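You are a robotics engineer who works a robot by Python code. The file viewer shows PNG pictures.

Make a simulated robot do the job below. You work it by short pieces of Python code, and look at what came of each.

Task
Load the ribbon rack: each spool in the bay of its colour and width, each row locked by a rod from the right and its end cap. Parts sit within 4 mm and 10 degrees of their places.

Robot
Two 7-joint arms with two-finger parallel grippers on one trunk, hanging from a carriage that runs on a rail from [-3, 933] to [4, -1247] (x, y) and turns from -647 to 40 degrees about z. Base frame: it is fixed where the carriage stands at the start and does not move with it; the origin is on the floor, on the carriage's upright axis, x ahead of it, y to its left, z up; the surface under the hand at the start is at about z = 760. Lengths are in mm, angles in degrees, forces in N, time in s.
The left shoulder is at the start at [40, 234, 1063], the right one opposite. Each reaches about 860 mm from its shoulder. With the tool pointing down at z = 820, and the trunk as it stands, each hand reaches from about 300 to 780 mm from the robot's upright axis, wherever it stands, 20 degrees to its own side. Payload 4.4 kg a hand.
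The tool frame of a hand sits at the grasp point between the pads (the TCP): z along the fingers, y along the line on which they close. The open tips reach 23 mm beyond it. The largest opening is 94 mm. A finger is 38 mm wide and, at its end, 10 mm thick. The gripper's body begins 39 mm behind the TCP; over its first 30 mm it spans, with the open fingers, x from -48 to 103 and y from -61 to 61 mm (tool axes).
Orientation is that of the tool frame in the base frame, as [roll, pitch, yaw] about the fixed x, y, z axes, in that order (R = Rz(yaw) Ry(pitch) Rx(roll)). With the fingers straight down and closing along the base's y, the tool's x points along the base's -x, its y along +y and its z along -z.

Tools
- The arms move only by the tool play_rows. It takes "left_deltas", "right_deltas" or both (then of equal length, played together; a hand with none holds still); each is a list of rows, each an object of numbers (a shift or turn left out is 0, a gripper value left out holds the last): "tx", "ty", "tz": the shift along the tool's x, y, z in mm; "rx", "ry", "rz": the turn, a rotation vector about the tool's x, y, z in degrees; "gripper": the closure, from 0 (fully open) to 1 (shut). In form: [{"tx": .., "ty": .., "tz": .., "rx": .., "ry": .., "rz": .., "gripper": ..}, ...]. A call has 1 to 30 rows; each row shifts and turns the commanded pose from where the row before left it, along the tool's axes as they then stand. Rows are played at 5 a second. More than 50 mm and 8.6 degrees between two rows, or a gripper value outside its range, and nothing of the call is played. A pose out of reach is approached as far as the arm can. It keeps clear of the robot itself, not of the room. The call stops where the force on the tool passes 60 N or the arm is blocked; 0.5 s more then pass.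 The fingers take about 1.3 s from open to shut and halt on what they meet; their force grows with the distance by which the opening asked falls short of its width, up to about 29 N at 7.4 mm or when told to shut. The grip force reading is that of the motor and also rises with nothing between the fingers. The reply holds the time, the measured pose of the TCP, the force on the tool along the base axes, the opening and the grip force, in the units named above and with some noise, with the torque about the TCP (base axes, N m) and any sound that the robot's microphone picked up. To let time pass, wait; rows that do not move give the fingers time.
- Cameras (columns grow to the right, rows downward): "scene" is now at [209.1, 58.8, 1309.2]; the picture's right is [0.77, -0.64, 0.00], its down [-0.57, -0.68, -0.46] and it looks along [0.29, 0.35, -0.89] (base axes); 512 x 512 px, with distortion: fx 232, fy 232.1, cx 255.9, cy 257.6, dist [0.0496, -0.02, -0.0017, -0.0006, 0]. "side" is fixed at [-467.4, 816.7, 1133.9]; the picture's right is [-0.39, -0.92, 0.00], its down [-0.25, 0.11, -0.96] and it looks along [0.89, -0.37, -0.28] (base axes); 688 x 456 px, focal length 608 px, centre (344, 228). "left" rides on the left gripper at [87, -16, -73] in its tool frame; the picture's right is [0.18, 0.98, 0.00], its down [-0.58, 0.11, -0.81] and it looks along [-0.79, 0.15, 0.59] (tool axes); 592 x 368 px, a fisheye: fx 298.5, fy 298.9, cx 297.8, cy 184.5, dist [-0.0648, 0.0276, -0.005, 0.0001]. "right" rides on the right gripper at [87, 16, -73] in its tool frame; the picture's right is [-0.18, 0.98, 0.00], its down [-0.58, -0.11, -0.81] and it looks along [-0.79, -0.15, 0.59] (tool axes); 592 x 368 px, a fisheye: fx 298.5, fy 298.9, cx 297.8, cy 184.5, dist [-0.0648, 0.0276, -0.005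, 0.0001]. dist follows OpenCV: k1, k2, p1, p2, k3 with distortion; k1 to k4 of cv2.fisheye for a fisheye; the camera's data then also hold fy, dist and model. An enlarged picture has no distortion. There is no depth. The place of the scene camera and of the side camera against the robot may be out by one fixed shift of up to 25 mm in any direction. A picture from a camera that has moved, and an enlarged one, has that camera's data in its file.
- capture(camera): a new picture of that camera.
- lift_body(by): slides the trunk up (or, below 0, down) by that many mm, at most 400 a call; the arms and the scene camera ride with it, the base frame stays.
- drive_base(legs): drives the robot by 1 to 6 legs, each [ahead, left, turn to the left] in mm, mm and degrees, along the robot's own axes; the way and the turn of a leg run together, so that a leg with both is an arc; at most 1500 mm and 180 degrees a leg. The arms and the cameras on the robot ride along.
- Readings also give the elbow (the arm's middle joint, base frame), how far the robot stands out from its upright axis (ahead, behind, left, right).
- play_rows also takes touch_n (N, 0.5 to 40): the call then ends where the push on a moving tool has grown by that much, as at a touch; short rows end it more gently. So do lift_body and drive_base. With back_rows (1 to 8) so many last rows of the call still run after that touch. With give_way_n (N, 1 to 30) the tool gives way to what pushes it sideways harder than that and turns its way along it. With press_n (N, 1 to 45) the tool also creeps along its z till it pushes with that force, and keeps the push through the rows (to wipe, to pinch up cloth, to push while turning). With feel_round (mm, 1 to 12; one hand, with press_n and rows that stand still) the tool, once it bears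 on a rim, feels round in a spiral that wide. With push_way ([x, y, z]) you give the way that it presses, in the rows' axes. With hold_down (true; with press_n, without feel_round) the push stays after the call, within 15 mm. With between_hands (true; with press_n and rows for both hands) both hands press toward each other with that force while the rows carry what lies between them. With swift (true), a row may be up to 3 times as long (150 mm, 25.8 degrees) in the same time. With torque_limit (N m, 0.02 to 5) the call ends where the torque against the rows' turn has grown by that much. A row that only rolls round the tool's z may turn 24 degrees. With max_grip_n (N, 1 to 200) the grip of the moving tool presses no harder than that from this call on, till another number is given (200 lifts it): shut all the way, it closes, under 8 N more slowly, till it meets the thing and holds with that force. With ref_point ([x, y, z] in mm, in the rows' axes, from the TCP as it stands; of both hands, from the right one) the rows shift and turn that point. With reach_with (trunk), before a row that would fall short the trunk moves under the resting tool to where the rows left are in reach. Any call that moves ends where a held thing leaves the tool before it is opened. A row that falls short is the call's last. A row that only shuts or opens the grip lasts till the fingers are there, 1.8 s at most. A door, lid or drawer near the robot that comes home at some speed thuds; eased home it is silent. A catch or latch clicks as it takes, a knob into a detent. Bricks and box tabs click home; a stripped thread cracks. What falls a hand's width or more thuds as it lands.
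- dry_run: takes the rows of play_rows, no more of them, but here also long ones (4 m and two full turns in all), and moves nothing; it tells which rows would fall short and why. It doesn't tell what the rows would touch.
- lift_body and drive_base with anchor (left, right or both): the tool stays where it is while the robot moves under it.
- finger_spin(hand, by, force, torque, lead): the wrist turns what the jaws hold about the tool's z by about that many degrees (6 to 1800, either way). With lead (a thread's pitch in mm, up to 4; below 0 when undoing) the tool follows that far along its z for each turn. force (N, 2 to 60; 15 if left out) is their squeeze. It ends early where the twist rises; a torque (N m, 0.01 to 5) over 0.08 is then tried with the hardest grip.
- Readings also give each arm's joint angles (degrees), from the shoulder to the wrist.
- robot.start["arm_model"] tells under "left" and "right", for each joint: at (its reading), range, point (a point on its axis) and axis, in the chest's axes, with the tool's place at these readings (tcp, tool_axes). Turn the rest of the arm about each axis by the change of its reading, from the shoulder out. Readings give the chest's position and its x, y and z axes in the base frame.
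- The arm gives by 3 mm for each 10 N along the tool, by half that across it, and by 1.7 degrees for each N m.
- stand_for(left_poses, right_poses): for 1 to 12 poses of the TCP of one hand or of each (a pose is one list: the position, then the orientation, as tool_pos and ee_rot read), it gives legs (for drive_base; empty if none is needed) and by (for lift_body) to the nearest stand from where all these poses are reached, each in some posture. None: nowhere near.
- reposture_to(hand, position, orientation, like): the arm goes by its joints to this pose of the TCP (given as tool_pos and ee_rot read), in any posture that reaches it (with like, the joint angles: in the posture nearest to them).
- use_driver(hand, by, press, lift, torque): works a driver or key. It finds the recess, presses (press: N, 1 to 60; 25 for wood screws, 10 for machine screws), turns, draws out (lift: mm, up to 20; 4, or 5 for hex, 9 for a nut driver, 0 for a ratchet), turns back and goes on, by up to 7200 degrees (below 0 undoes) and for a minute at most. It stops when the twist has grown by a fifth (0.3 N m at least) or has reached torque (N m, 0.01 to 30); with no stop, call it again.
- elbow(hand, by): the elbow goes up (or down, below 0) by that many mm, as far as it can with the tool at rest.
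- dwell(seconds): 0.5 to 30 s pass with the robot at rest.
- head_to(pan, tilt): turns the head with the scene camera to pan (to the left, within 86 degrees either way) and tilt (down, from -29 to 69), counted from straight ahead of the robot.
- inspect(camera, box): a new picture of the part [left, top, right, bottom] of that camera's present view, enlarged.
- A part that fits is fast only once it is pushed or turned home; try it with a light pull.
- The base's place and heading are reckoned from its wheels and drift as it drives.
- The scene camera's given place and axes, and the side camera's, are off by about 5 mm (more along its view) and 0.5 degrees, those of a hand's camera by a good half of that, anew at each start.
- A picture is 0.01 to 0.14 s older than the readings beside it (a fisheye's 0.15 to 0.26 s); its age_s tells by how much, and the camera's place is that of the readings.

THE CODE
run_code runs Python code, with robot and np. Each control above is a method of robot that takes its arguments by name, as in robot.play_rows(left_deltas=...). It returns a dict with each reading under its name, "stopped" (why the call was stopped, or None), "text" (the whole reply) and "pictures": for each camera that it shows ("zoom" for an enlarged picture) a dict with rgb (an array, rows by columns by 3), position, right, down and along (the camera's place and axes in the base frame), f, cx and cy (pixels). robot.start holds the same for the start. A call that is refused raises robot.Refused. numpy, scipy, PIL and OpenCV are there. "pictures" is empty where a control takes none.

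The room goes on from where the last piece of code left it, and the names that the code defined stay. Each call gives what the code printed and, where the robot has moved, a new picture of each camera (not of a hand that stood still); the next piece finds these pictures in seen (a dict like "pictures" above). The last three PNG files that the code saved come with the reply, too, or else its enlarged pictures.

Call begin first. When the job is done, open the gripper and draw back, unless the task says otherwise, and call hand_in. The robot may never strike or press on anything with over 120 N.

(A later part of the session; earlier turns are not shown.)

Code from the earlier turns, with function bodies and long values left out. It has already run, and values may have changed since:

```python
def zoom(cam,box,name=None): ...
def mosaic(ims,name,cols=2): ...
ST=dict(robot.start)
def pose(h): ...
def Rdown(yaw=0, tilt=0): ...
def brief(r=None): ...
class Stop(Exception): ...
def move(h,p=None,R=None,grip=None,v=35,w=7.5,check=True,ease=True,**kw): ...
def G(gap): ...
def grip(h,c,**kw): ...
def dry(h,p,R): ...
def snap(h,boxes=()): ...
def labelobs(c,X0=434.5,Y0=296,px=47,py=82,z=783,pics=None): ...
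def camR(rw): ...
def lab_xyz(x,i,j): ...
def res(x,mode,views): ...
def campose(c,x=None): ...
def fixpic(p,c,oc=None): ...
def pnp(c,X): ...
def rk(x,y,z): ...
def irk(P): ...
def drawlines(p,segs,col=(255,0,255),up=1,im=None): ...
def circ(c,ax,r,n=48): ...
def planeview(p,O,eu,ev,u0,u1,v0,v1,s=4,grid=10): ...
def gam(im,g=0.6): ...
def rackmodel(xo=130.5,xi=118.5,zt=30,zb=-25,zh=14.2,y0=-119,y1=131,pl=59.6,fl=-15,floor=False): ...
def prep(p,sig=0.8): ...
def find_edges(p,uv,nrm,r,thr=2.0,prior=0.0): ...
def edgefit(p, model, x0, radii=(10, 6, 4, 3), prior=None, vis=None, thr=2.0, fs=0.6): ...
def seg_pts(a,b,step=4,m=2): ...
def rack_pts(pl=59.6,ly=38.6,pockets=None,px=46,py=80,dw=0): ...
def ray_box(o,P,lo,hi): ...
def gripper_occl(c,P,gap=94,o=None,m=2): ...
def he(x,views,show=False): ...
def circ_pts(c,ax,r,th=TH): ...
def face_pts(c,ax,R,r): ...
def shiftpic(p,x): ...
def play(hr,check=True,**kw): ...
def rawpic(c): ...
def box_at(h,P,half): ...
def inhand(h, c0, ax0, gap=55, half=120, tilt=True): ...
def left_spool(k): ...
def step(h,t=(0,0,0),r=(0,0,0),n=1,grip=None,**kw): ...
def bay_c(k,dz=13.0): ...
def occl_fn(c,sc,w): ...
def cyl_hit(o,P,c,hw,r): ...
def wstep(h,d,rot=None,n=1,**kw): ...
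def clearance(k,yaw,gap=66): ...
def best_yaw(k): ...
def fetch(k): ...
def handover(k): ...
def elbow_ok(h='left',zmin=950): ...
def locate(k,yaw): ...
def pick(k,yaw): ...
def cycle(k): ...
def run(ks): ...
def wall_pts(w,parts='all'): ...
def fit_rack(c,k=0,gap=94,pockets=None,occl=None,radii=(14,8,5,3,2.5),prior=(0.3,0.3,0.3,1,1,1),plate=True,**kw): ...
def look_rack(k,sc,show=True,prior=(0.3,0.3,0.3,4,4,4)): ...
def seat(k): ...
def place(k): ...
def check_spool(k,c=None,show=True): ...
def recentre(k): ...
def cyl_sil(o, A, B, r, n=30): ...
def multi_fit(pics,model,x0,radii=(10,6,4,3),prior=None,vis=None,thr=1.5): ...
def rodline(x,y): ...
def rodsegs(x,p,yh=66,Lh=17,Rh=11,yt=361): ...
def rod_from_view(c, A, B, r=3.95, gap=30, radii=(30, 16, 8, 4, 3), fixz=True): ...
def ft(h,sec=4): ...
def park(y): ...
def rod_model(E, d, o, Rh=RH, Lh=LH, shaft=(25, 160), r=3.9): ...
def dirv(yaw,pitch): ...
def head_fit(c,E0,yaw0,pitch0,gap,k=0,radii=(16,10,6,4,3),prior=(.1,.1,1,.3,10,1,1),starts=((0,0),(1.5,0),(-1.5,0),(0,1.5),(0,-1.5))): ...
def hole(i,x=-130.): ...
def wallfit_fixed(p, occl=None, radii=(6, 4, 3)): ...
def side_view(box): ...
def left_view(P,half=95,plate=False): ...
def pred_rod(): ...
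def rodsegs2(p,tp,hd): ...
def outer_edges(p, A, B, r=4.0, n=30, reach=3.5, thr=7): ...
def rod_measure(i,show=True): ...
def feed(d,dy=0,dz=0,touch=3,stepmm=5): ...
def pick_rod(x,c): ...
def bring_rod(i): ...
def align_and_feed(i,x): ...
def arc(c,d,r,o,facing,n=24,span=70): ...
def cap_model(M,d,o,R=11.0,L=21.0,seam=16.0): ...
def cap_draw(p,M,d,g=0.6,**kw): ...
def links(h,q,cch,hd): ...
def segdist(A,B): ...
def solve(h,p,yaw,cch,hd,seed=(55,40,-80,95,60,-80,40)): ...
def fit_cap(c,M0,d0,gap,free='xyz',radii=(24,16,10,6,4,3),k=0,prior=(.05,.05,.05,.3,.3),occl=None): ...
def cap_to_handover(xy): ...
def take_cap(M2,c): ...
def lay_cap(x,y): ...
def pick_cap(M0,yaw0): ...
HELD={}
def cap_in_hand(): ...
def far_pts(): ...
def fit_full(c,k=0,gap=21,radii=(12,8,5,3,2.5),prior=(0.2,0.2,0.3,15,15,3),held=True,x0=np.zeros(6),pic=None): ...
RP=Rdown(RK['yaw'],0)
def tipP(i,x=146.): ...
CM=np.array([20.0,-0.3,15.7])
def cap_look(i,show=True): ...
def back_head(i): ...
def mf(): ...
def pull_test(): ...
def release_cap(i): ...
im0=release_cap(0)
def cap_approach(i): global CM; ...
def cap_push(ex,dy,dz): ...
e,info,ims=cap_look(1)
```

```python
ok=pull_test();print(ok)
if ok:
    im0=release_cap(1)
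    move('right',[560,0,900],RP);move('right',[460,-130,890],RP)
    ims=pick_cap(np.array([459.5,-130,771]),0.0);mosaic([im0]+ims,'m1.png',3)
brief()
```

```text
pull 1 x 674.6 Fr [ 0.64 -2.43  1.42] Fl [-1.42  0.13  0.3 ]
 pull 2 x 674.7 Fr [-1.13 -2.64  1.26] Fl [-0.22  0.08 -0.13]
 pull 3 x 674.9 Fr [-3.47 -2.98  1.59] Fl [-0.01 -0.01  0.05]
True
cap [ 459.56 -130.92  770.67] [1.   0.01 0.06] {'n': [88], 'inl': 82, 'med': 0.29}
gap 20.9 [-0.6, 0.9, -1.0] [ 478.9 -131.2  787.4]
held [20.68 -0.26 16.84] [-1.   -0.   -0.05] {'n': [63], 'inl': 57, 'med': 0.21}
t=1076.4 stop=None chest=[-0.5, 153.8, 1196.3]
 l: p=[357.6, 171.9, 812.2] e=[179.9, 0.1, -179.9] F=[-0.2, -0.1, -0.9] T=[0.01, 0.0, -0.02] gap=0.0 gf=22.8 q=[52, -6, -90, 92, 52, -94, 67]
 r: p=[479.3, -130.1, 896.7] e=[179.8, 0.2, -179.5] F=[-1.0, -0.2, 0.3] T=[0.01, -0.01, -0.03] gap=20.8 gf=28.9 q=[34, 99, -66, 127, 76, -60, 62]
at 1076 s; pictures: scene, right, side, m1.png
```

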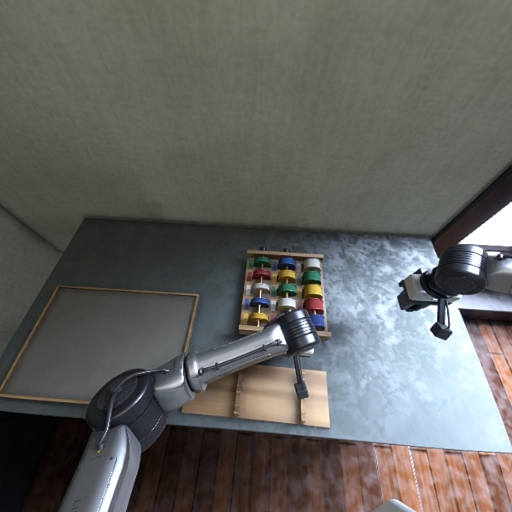

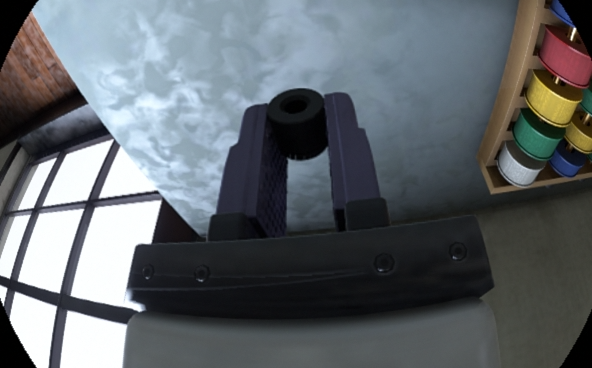

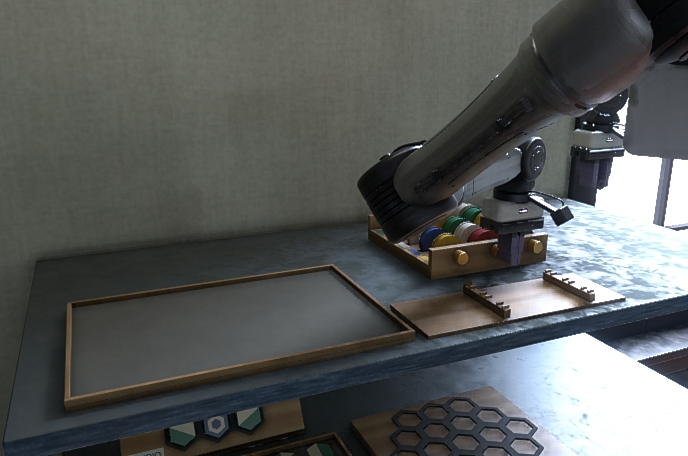

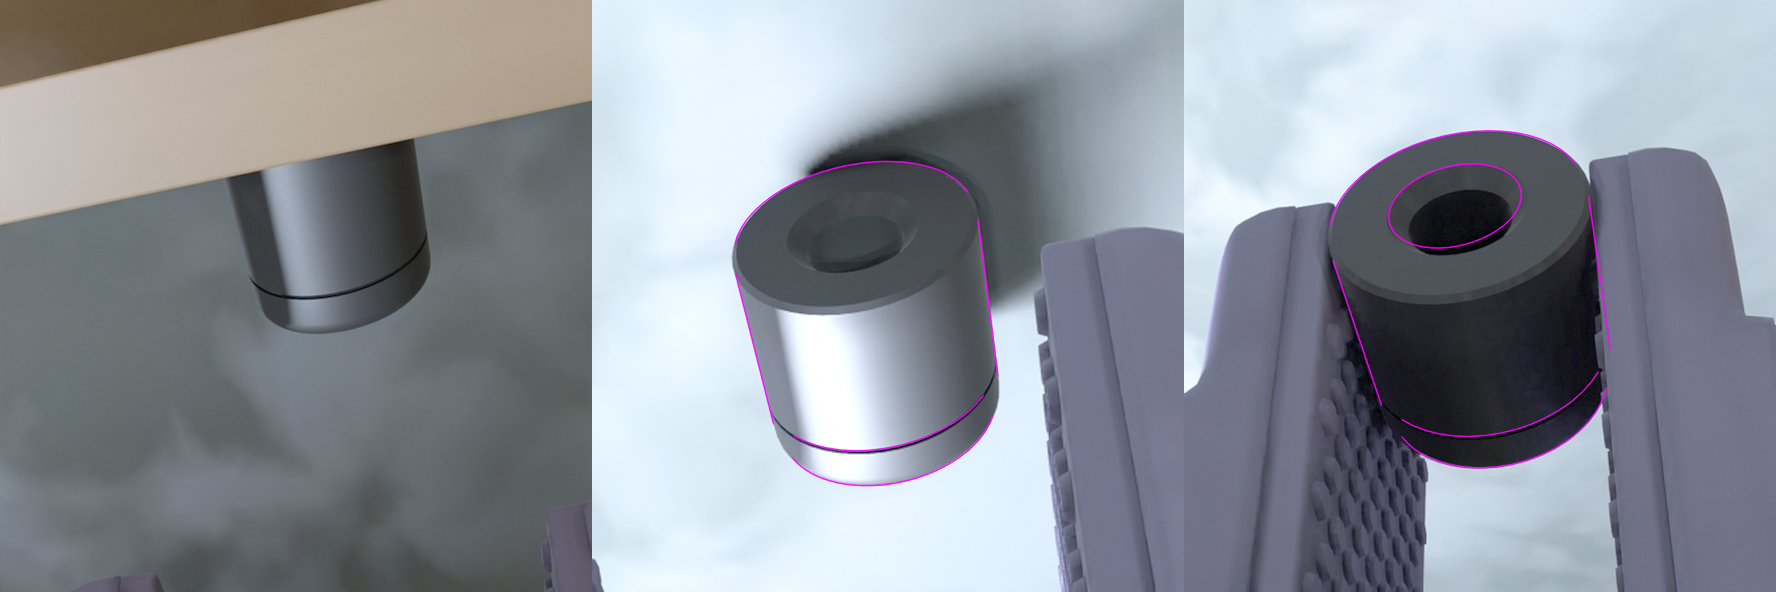

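```python
print(dry('left',[345,92,865],RP)['text'],dry('left',[360,92,811],RP)['text'])
e=cap_approach(2);brief()
```

```text
every row is in reach every row is in reach
   >> stopped in row 12 (left hand): the force on the tool changed by as much as was asked; the commanded pose now lies on the row's line, as far along as the tool got
left at [358.5  91.3 811.2] touch [0.1, 0.4, -0.1]
 mouth-tip [10.26  0.23 56.16] fit [-0.02 -0.01 -1.67  0.   -0.    0.06] {'n': 75, 'inl': 75, 'med': 0.12} rpy [-179.7    -0.2  -179.96]
 mouth-tip [ 6.08 -0.57  0.46] fit [ 0.65  0.45 -0.67  0.    0.01  0.11] {'n': 66, 'inl': 62, 'med': 0.11} rpy [-179.7    -0.19  179.99]
t=1089.5 stop=None chest=[0.3, 153.2, 1199.7]
 l: p=[358.6, 91.5, 811.2] e=[-179.6, 0.2, 179.7] F=[-0.3, -0.2, 0.0] T=[0.02, -0.02, 0.0] gap=0.0 gf=22.6 q=[49, -16, -92, 82, 50, -94, 68]
 r: p=[698.3, 92.3, 815.9] e=[-179.7, -0.2, -179.9] F=[0.6, 0.1, 1.1] T=[0.01, -0.04, 0.02] gap=20.8 gf=29.1 q=[52, 46, -61, 72, 65, -82, 50]
at 1090 s; pictures: scene, right, left, side, m1.png
```

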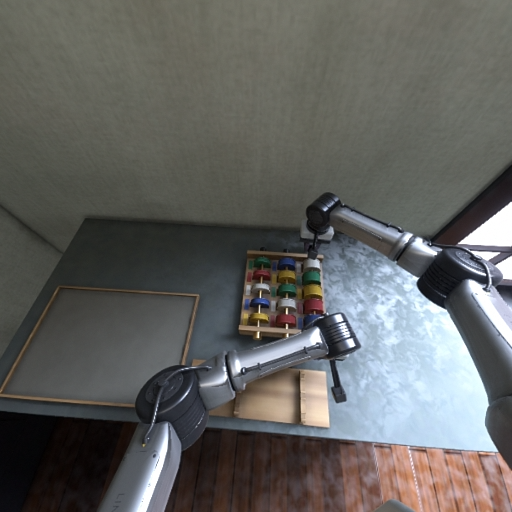

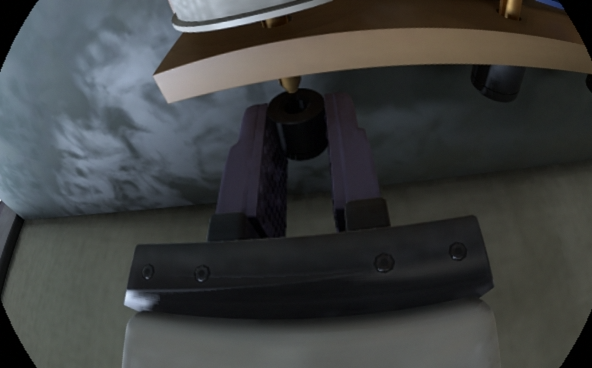

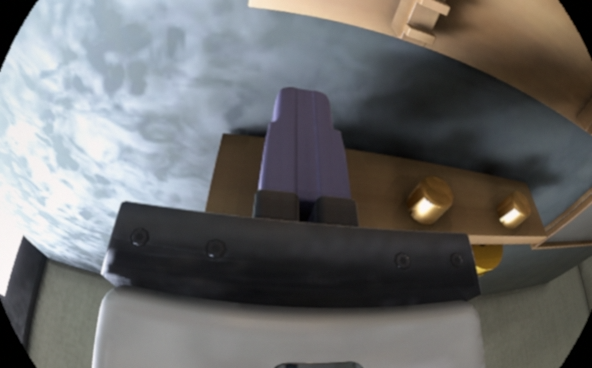

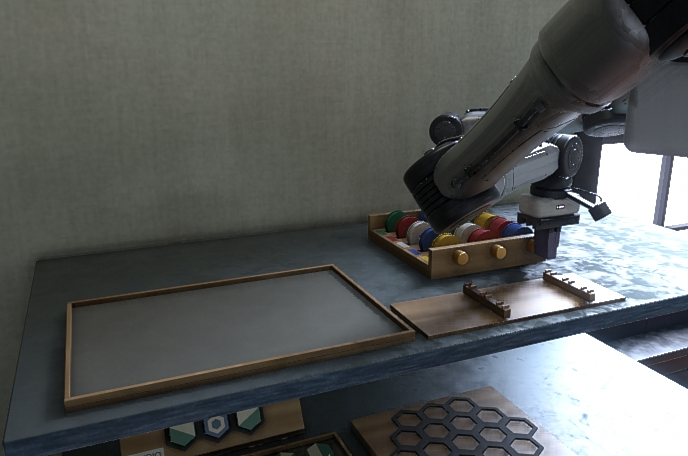

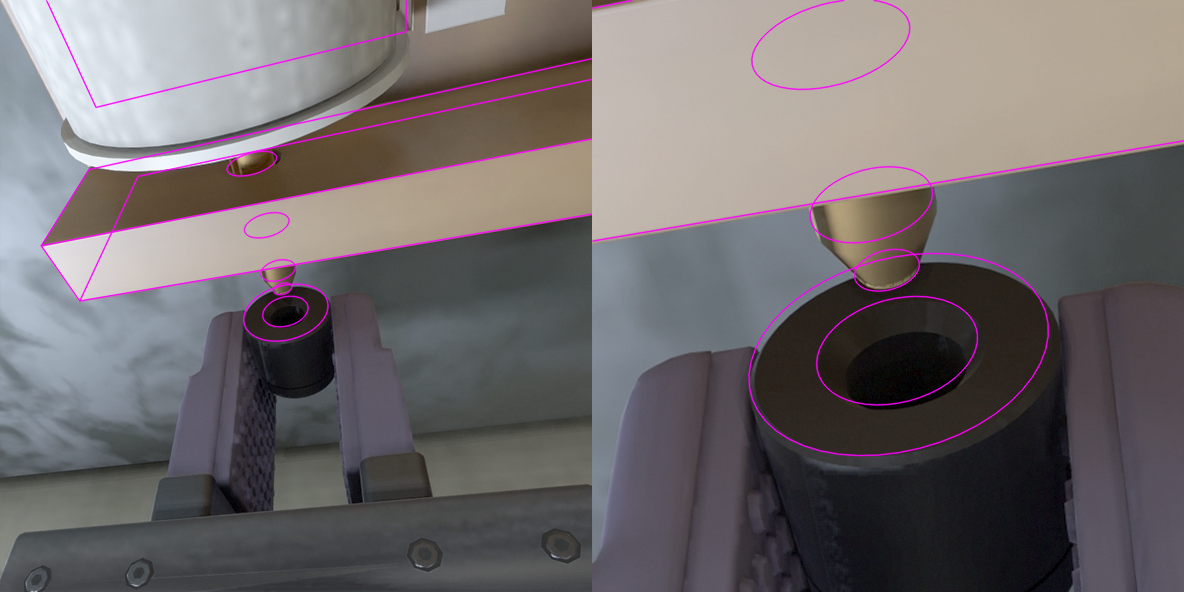

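```python
sn=cap_push(e[0],0.5,-0.45);e,info,ims=cap_look(2);mosaic(ims,'m1.png',2)
if sn: ok=pull_test();print(ok)
brief()
```

```text
x [691.8  93.5 814.3] Fr [-0.02  0.11 -0.34] Fl [-0.23  0.19  0.03] 
x [689.   93.6 814.4] Fr [-0.18 -0.39  0.02] Fl [-0.05 -0.3  -0.06] 
x [686.4  92.4 815.3] Fr [-0.07 -0.08  0.68] Fl [-0.16 -0.08  0.02] 
x [683.3  94.5 816.4] Fr [-0.05 -0.24  0.16] Fl [-0.17  0.25  0.03] 
x [681.2  93.9 814.7] Fr [ 0.06 -0.11  0.05] Fl [-0.36 -0.08  0.04] 
x [681.   93.5 815.1] Fr [0.73 0.25 2.27] Fl [-0.94  0.   -0.02] 
x [677.4  93.6 815.6] Fr [-0.08  0.3   0.52] Fl [-0.44  0.07 -0.11] 
   >> heard: snap
x [676.2  93.3 814.7] Fr [-1.87 -0.49  1.31] Fl [ 0.04  0.18 -0.15] snap
x [676.1  93.1 814.8] Fr [-0.1  -0.1   0.29] Fl [-0.41 -0.31 -0.14] snap
x [675.7  92.8 815.1] Fr [ 2.46 -0.17  0.22] Fl [-2.14  0.31  0.05] snap
 mouth-tip [-15.32   0.18  -0.53] fit [-0.49  0.3  -0.56 -0.01  0.    0.03] {'n': 70, 'inl': 70, 'med': 0.18} rpy [-179.81    0.    179.87]
 pull 1 x 677.0 Fr [ 0.99 -0.25  2.15] Fl [-2.34 -0.02  0.18]
 pull 2 x 677.4 Fr [-1.03 -0.44  0.46] Fl [-0.04  0.1  -0.02]
 pull 3 x 677.4 Fr [-4.51 -0.46  1.48] Fl [-0.19 -0.03  0.04]
True
t=1110.2 stop=None chest=[-1.2, 153.2, 1198.4]
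 l: p=[357.4, 92.8, 810.7] e=[-179.6, 0.2, 179.7] F=[-0.1, 0.7, 0.1] T=[-0.01, 0.06, -0.02] gap=0.0 gf=23.2 q=[49, -16, -92, 82, 50, -94, 68]
 r: p=[677.4, 93.9, 814.4] e=[-179.7, -0.2, -180.0] F=[-2.8, -0.4, 1.3] T=[0.0, 0.14, 0.07] gap=21.0 gf=29.0 q=[50, 48, -62, 77, 66, -82, 54]
at 1110 s; pictures: scene, right, side, m1.png
```

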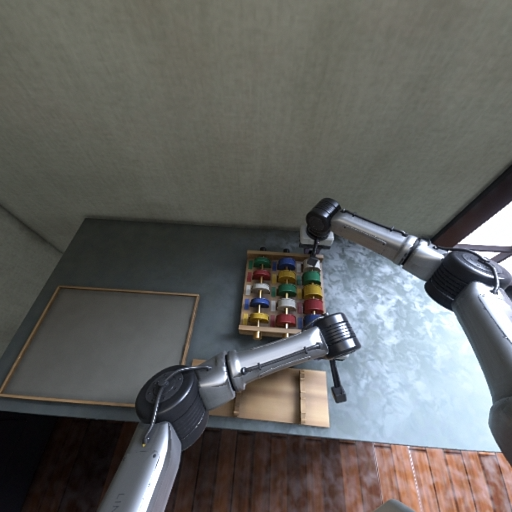

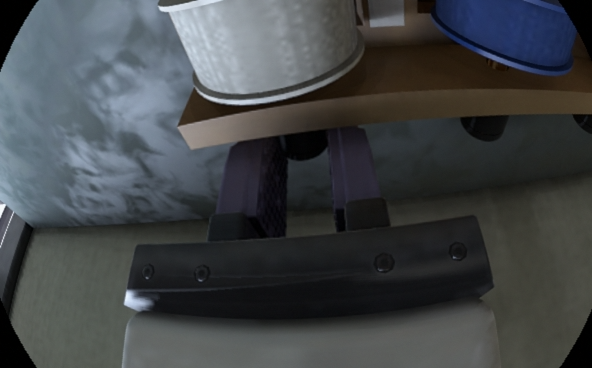

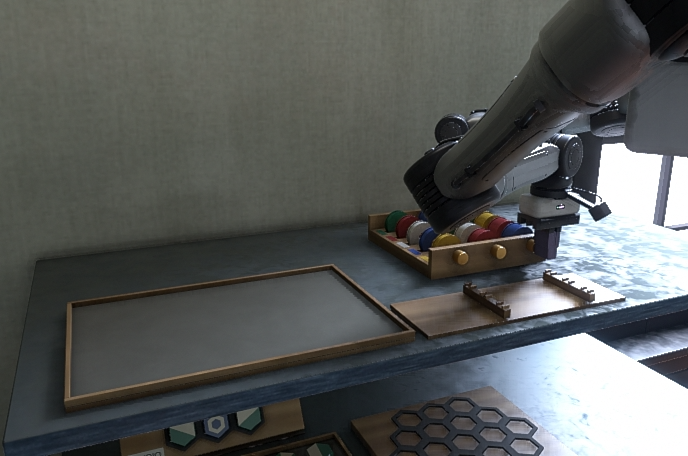

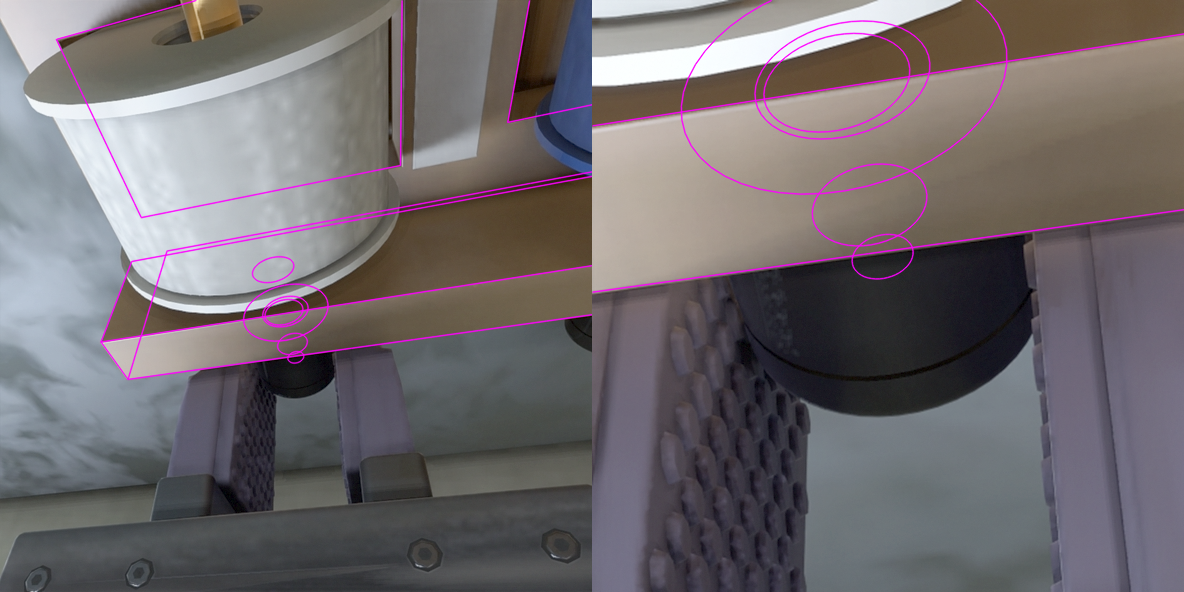

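```python
wstep('right',[-0.6,0,0])
im0=release_cap(2)
wstep('left',[-10,0,0]);wstep('left',[0,0,70],n=3)
move('left',[260,450,930],Rdown(0,0),grip=0)
FV=[]
for p in[(648,60,885),(652,180,885)]:
    t_=dry('right',p,Rdown(90,0))['text']
    if 'every row' not in t_: print(t_);continue
    move('right',p,Rdown(90,0),grip=0);FV.append(snap('right',[[200,20,400,220]]))
move('right',[500,40,895],Rdown(90,0));move('right',[400,60,885],Rdown(90,0));FV.append(snap('right',[[200,0,420,220]]))
mosaic([gam(c['z'][0]['rgb'],0.65) for c in FV]+[im0],'m1.png',2);brief()
```

```text
t=1129.2 stop=None chest=[0.1, 152.9, 1199.5]
 l: p=[256.9, 446.9, 930.9] e=[-179.9, -0.1, -179.8] F=[0.2, -0.1, 0.2] T=[0.01, -0.03, -0.01] gap=93.8 gf=0.0 q=[67, 41, -84, 129, 71, -94, 58]
 r: p=[399.3, 60.1, 884.2] e=[179.8, -0.1, -89.8] F=[0.5, -0.1, -0.3] T=[0.01, 0.03, 0.03] gap=94.1 gf=0.0 q=[43, 68, -70, 139, 61, -87, 8]
at 1129 s; pictures: scene, right, left, side, m1.png
```

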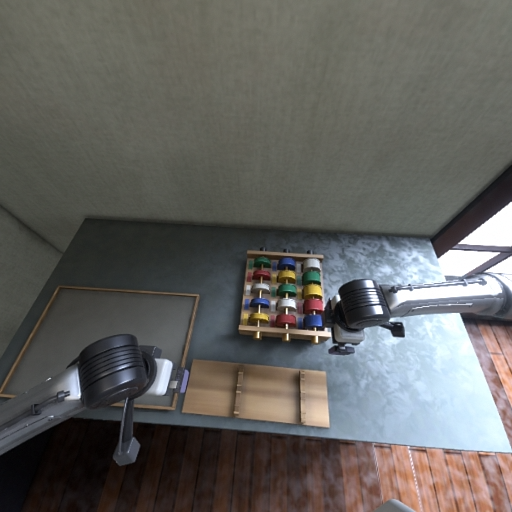

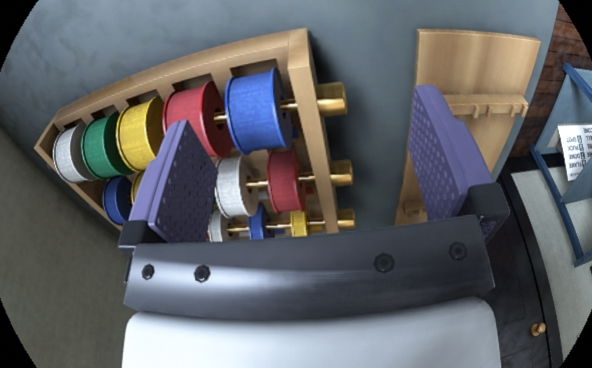

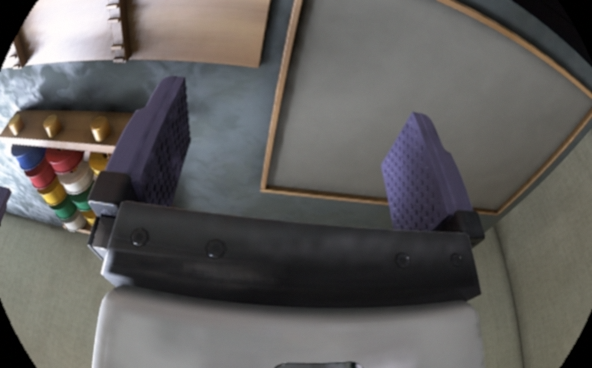

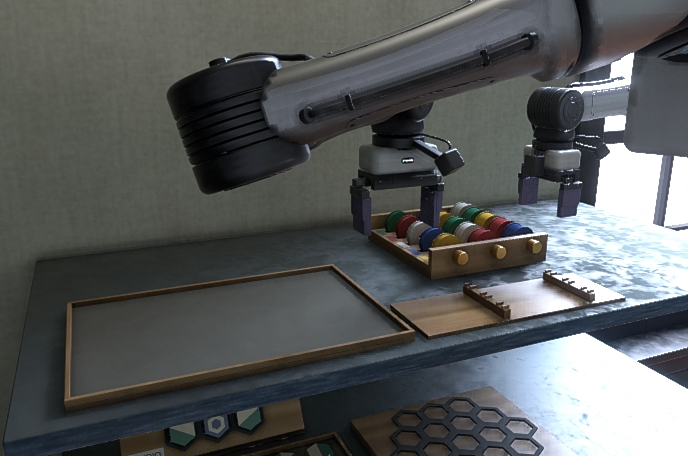

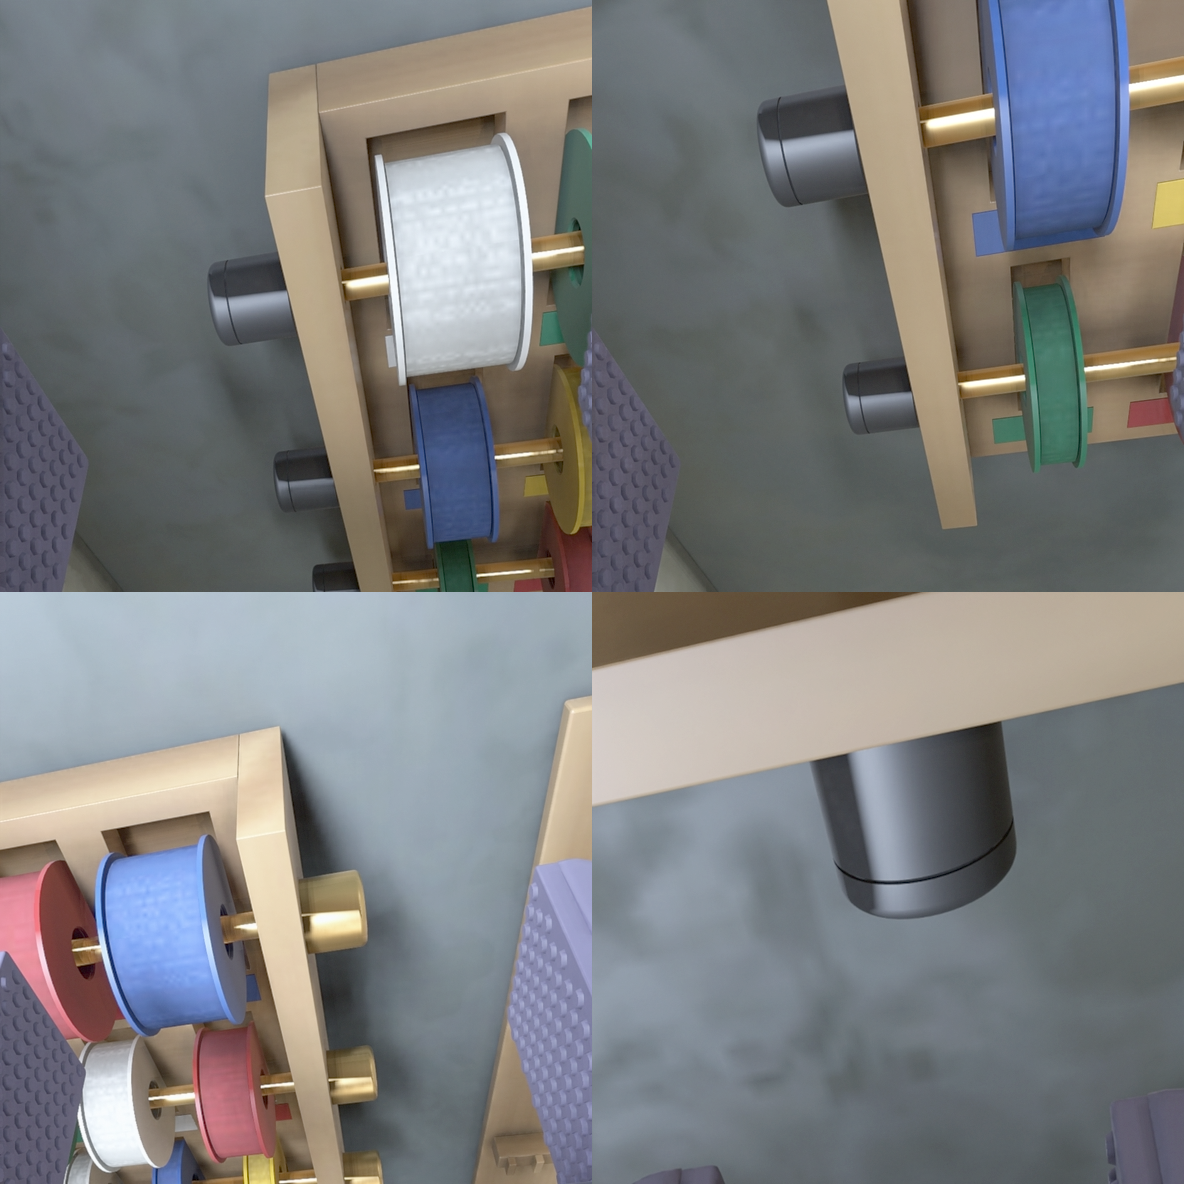

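```python
print(brief.__doc__)
import inspect as _i
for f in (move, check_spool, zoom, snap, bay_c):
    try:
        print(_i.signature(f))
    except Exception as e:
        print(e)
r=robot.capture(camera='scene')
print(r['text'][:1500])
from PIL import Image
Image.fromarray(r['pictures']['scene']['rgb']).save('s.png')
r2=robot.capture(camera='side')
Image.fromarray(r2['pictures']['side']['rgb']).save('sd.png')
r3=robot.capture(camera='right')
Image.fromarray(r3['pictures']['right']['rgb']).save('r.png')
```

```text
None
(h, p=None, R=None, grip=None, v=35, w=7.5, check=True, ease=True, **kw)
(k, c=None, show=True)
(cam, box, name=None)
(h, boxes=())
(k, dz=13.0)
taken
at 1129 s; pictures: s.png, sd.png, r.png
```

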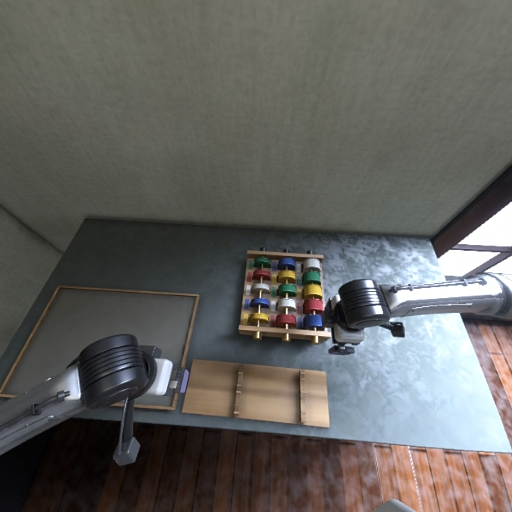

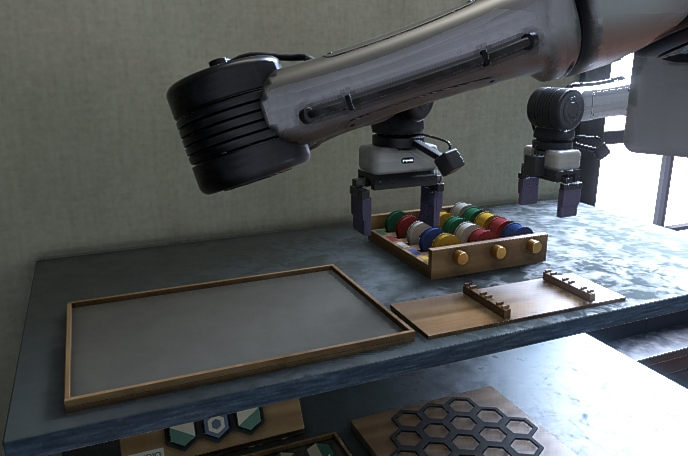

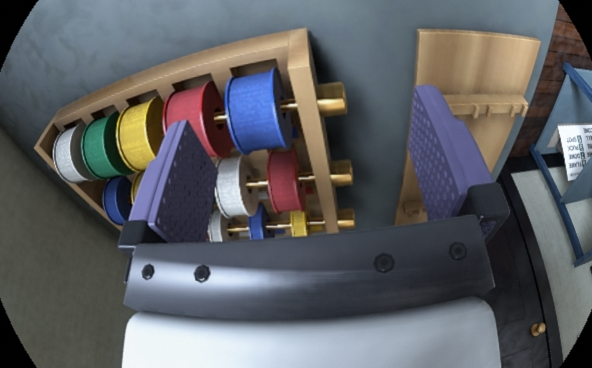

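```python
wstep('right',[0,0,50])
print(dry('right',[420,-120,960],Rdown(0,0)))
```

```text
{'stopped': None, 'text': 'every row is in reach', 'every row is in reach': '', 'pictures': {}}
at 1130 s; pictures: scene, right, side
```

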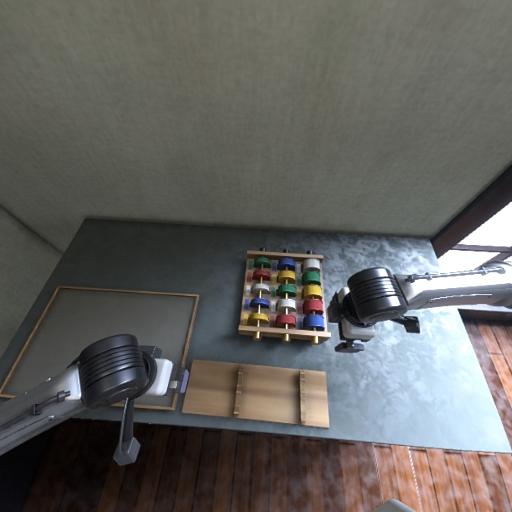

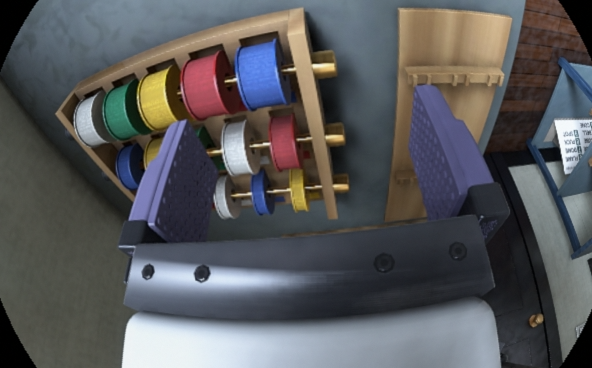

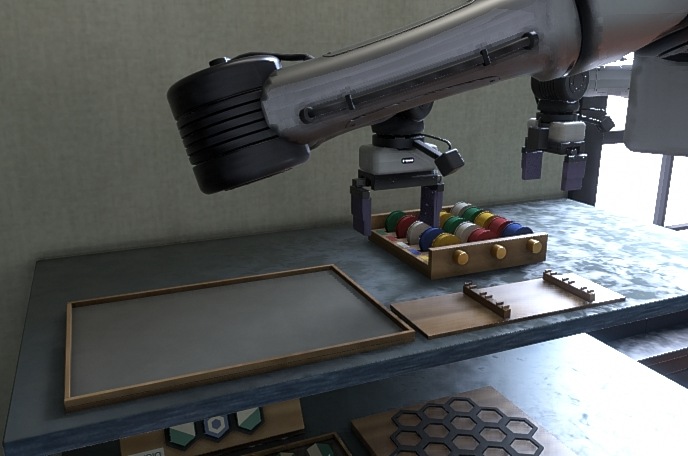

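```python
move('right',[420,-120,960],Rdown(0,0))
try: brief()
except Exception as e: print(e)
a=robot.inspect(camera='scene',box=[228,236,342,350])
Image.fromarray(a['pictures']['zoom']['rgb']).save('z1.png')
b=robot.inspect(camera='side',box=[360,180,570,310])
Image.fromarray(b['pictures']['zoom']['rgb']).save('z2.png')
```

```text
>> right hand out of reach, approached as far as the arm can: row 5 (row 5: joint 4 at its end (1 is at the shoulder); short by 7.0 mm and 3.0 degrees)
t=1131.3 stop=None chest=[-1.7, 153.9, 1199.8]
 l: p=[257.5, 447.3, 932.4] e=[-179.9, -0.1, -179.8] F=[0.3, 0.1, 0.3] T=[0.0, 0.01, 0.01] gap=93.8 gf=0.1 q=[67, 41, -84, 129, 71, -94, 58]
 r: p=[406.9, 13.3, 941.4] e=[179.8, 0.0, -114.6] F=[-1.1, 0.5, 0.2] T=[0.01, -0.03, 0.01] gap=94.1 gf=0.2 q=[45, 80, -65, 144, 70, -85, 27]
at 1131 s; pictures: scene, right, side, z1.png, z2.png
```

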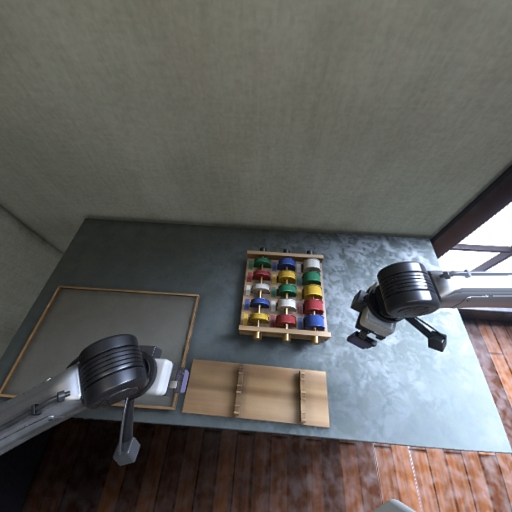

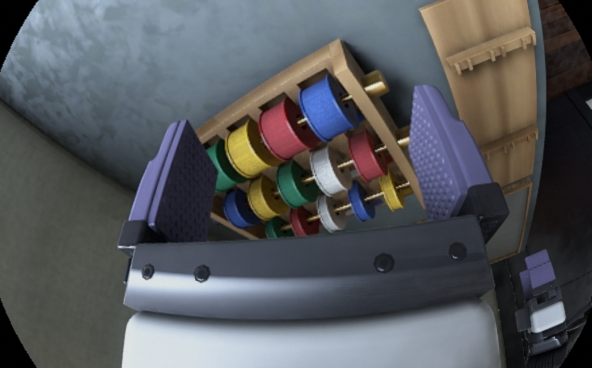

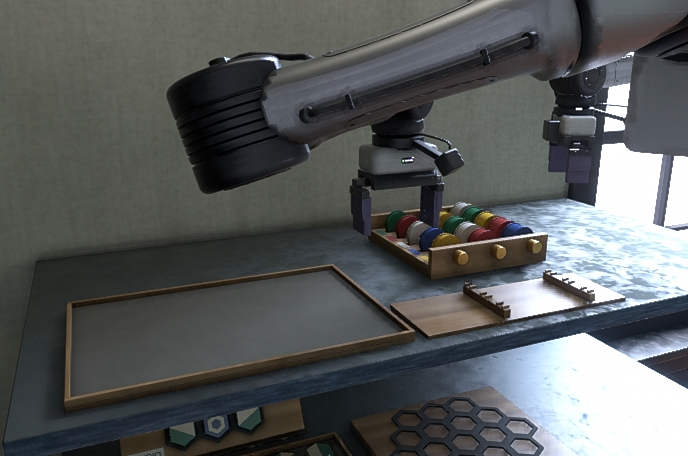

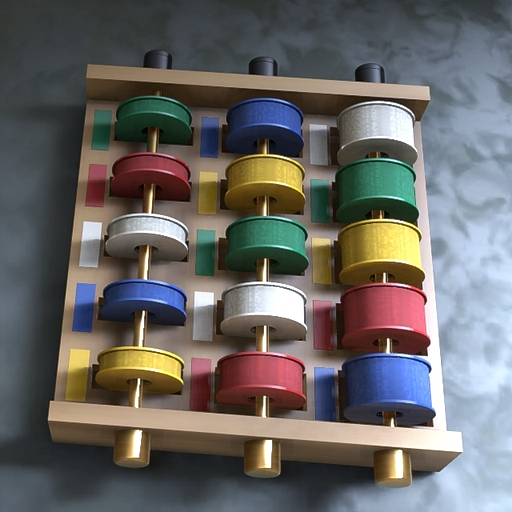

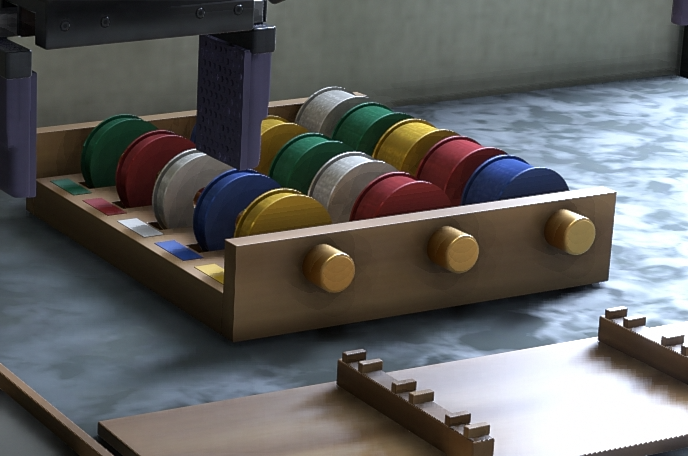

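```python
wstep('right',[30,-90,0])
brief()
```

```text
Traceback (most recent call last):
  File "code100", line 1, in <module>
    wstep('right',[30,-90,0])
    ~~~~~^^^^^^^^^^^^^^^^^^^^
  File "code31", line 3, in wstep
    R=pose(h)[1]; return step(h,R.T@np.array(d,float),(0,0,0) if rot is None else R.T@np.array(rot,float),n=n,**kw)
                         ~~~~^^^^^^^^^^^^^^^^^^^^^^^^^^^^^^^^^^^^^^^^^^^^^^^^^^^^^^^^^^^^^^^^^^^^^^^^^^^^^^^^^^^^^^
  File "code28", line 6, in step
    return play({h:rows},**kw)
  File "code24", line 8, in play
    r=upd(robot.play_rows(**{h+'_deltas':rr[i:i+30] for h,rr in hr.items()},**kw))
          ~~~~~~~~~~~~~~~^^^^^^^^^^^^^^^^^^^^^^^^^^^^^^^^^^^^^^^^^^^^^^^^^^^^^^^^
Refused: row 1 steps farther than a row can; nothing moved
at 1131 s; pictures: scene, side
```

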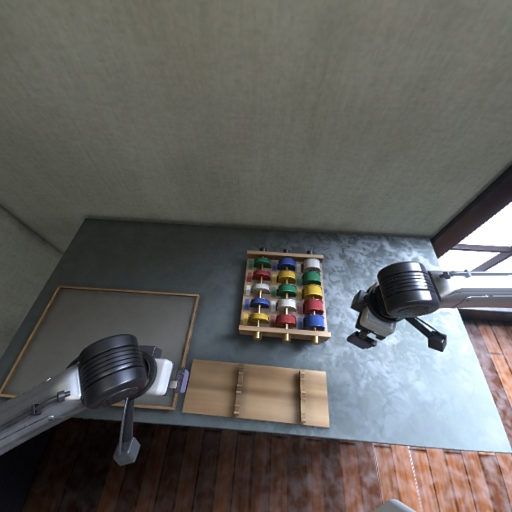

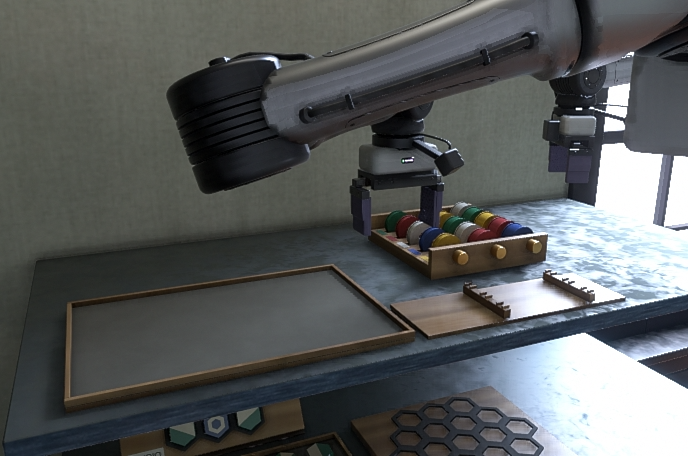

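```python
wstep('right',[50,-90,0],n=4)
brief()
a=robot.inspect(camera='scene',box=[228,236,342,350])
Image.fromarray(a['pictures']['zoom']['rgb']).save('z1.png')
```

```text
t=1132.5 stop=None chest=[-1.7, 153.7, 1199.8]
 l: p=[257.5, 446.9, 932.3] e=[-179.9, -0.1, -179.8] F=[1.3, 0.0, 0.9] T=[0.0, 0.01, 0.0] gap=93.8 gf=0.1 q=[67, 41, -84, 129, 71, -94, 58]
 r: p=[460.1, -77.6, 941.8] e=[179.8, 0.0, -114.6] F=[-0.2, -0.3, -0.2] T=[0.0, 0.02, -0.02] gap=94.1 gf=0.0 q=[42, 96, -65, 135, 77, -71, 6]
at 1132 s; pictures: scene, right, side, z1.png
```

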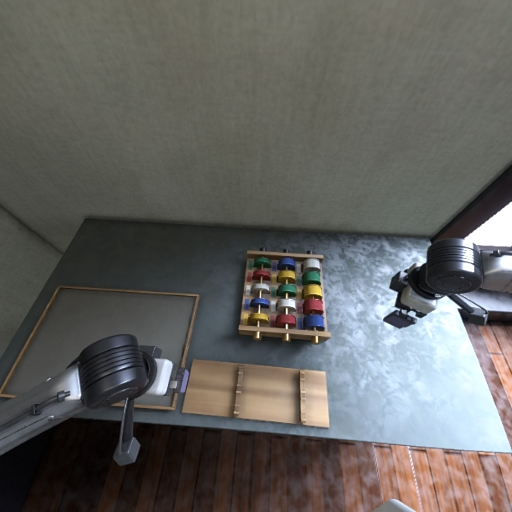

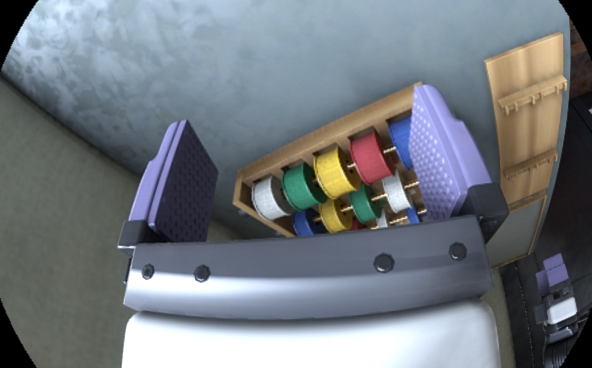

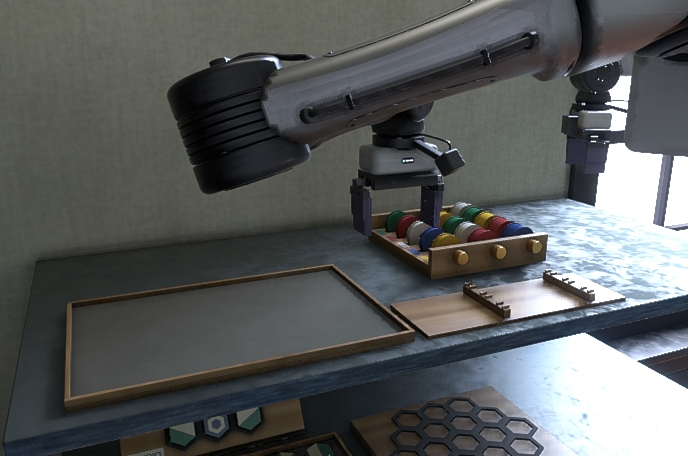

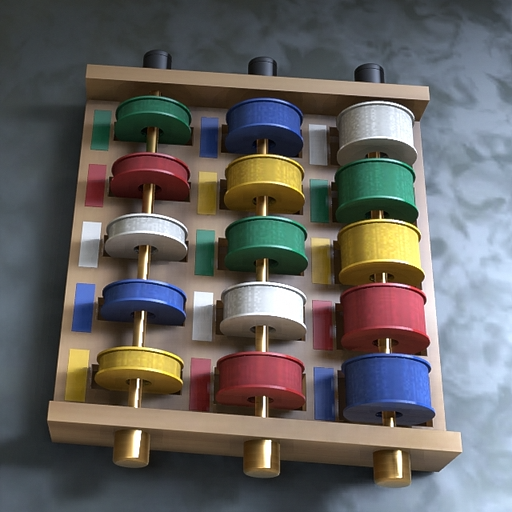

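Request:
hand_in()

```text
Handed in.
```

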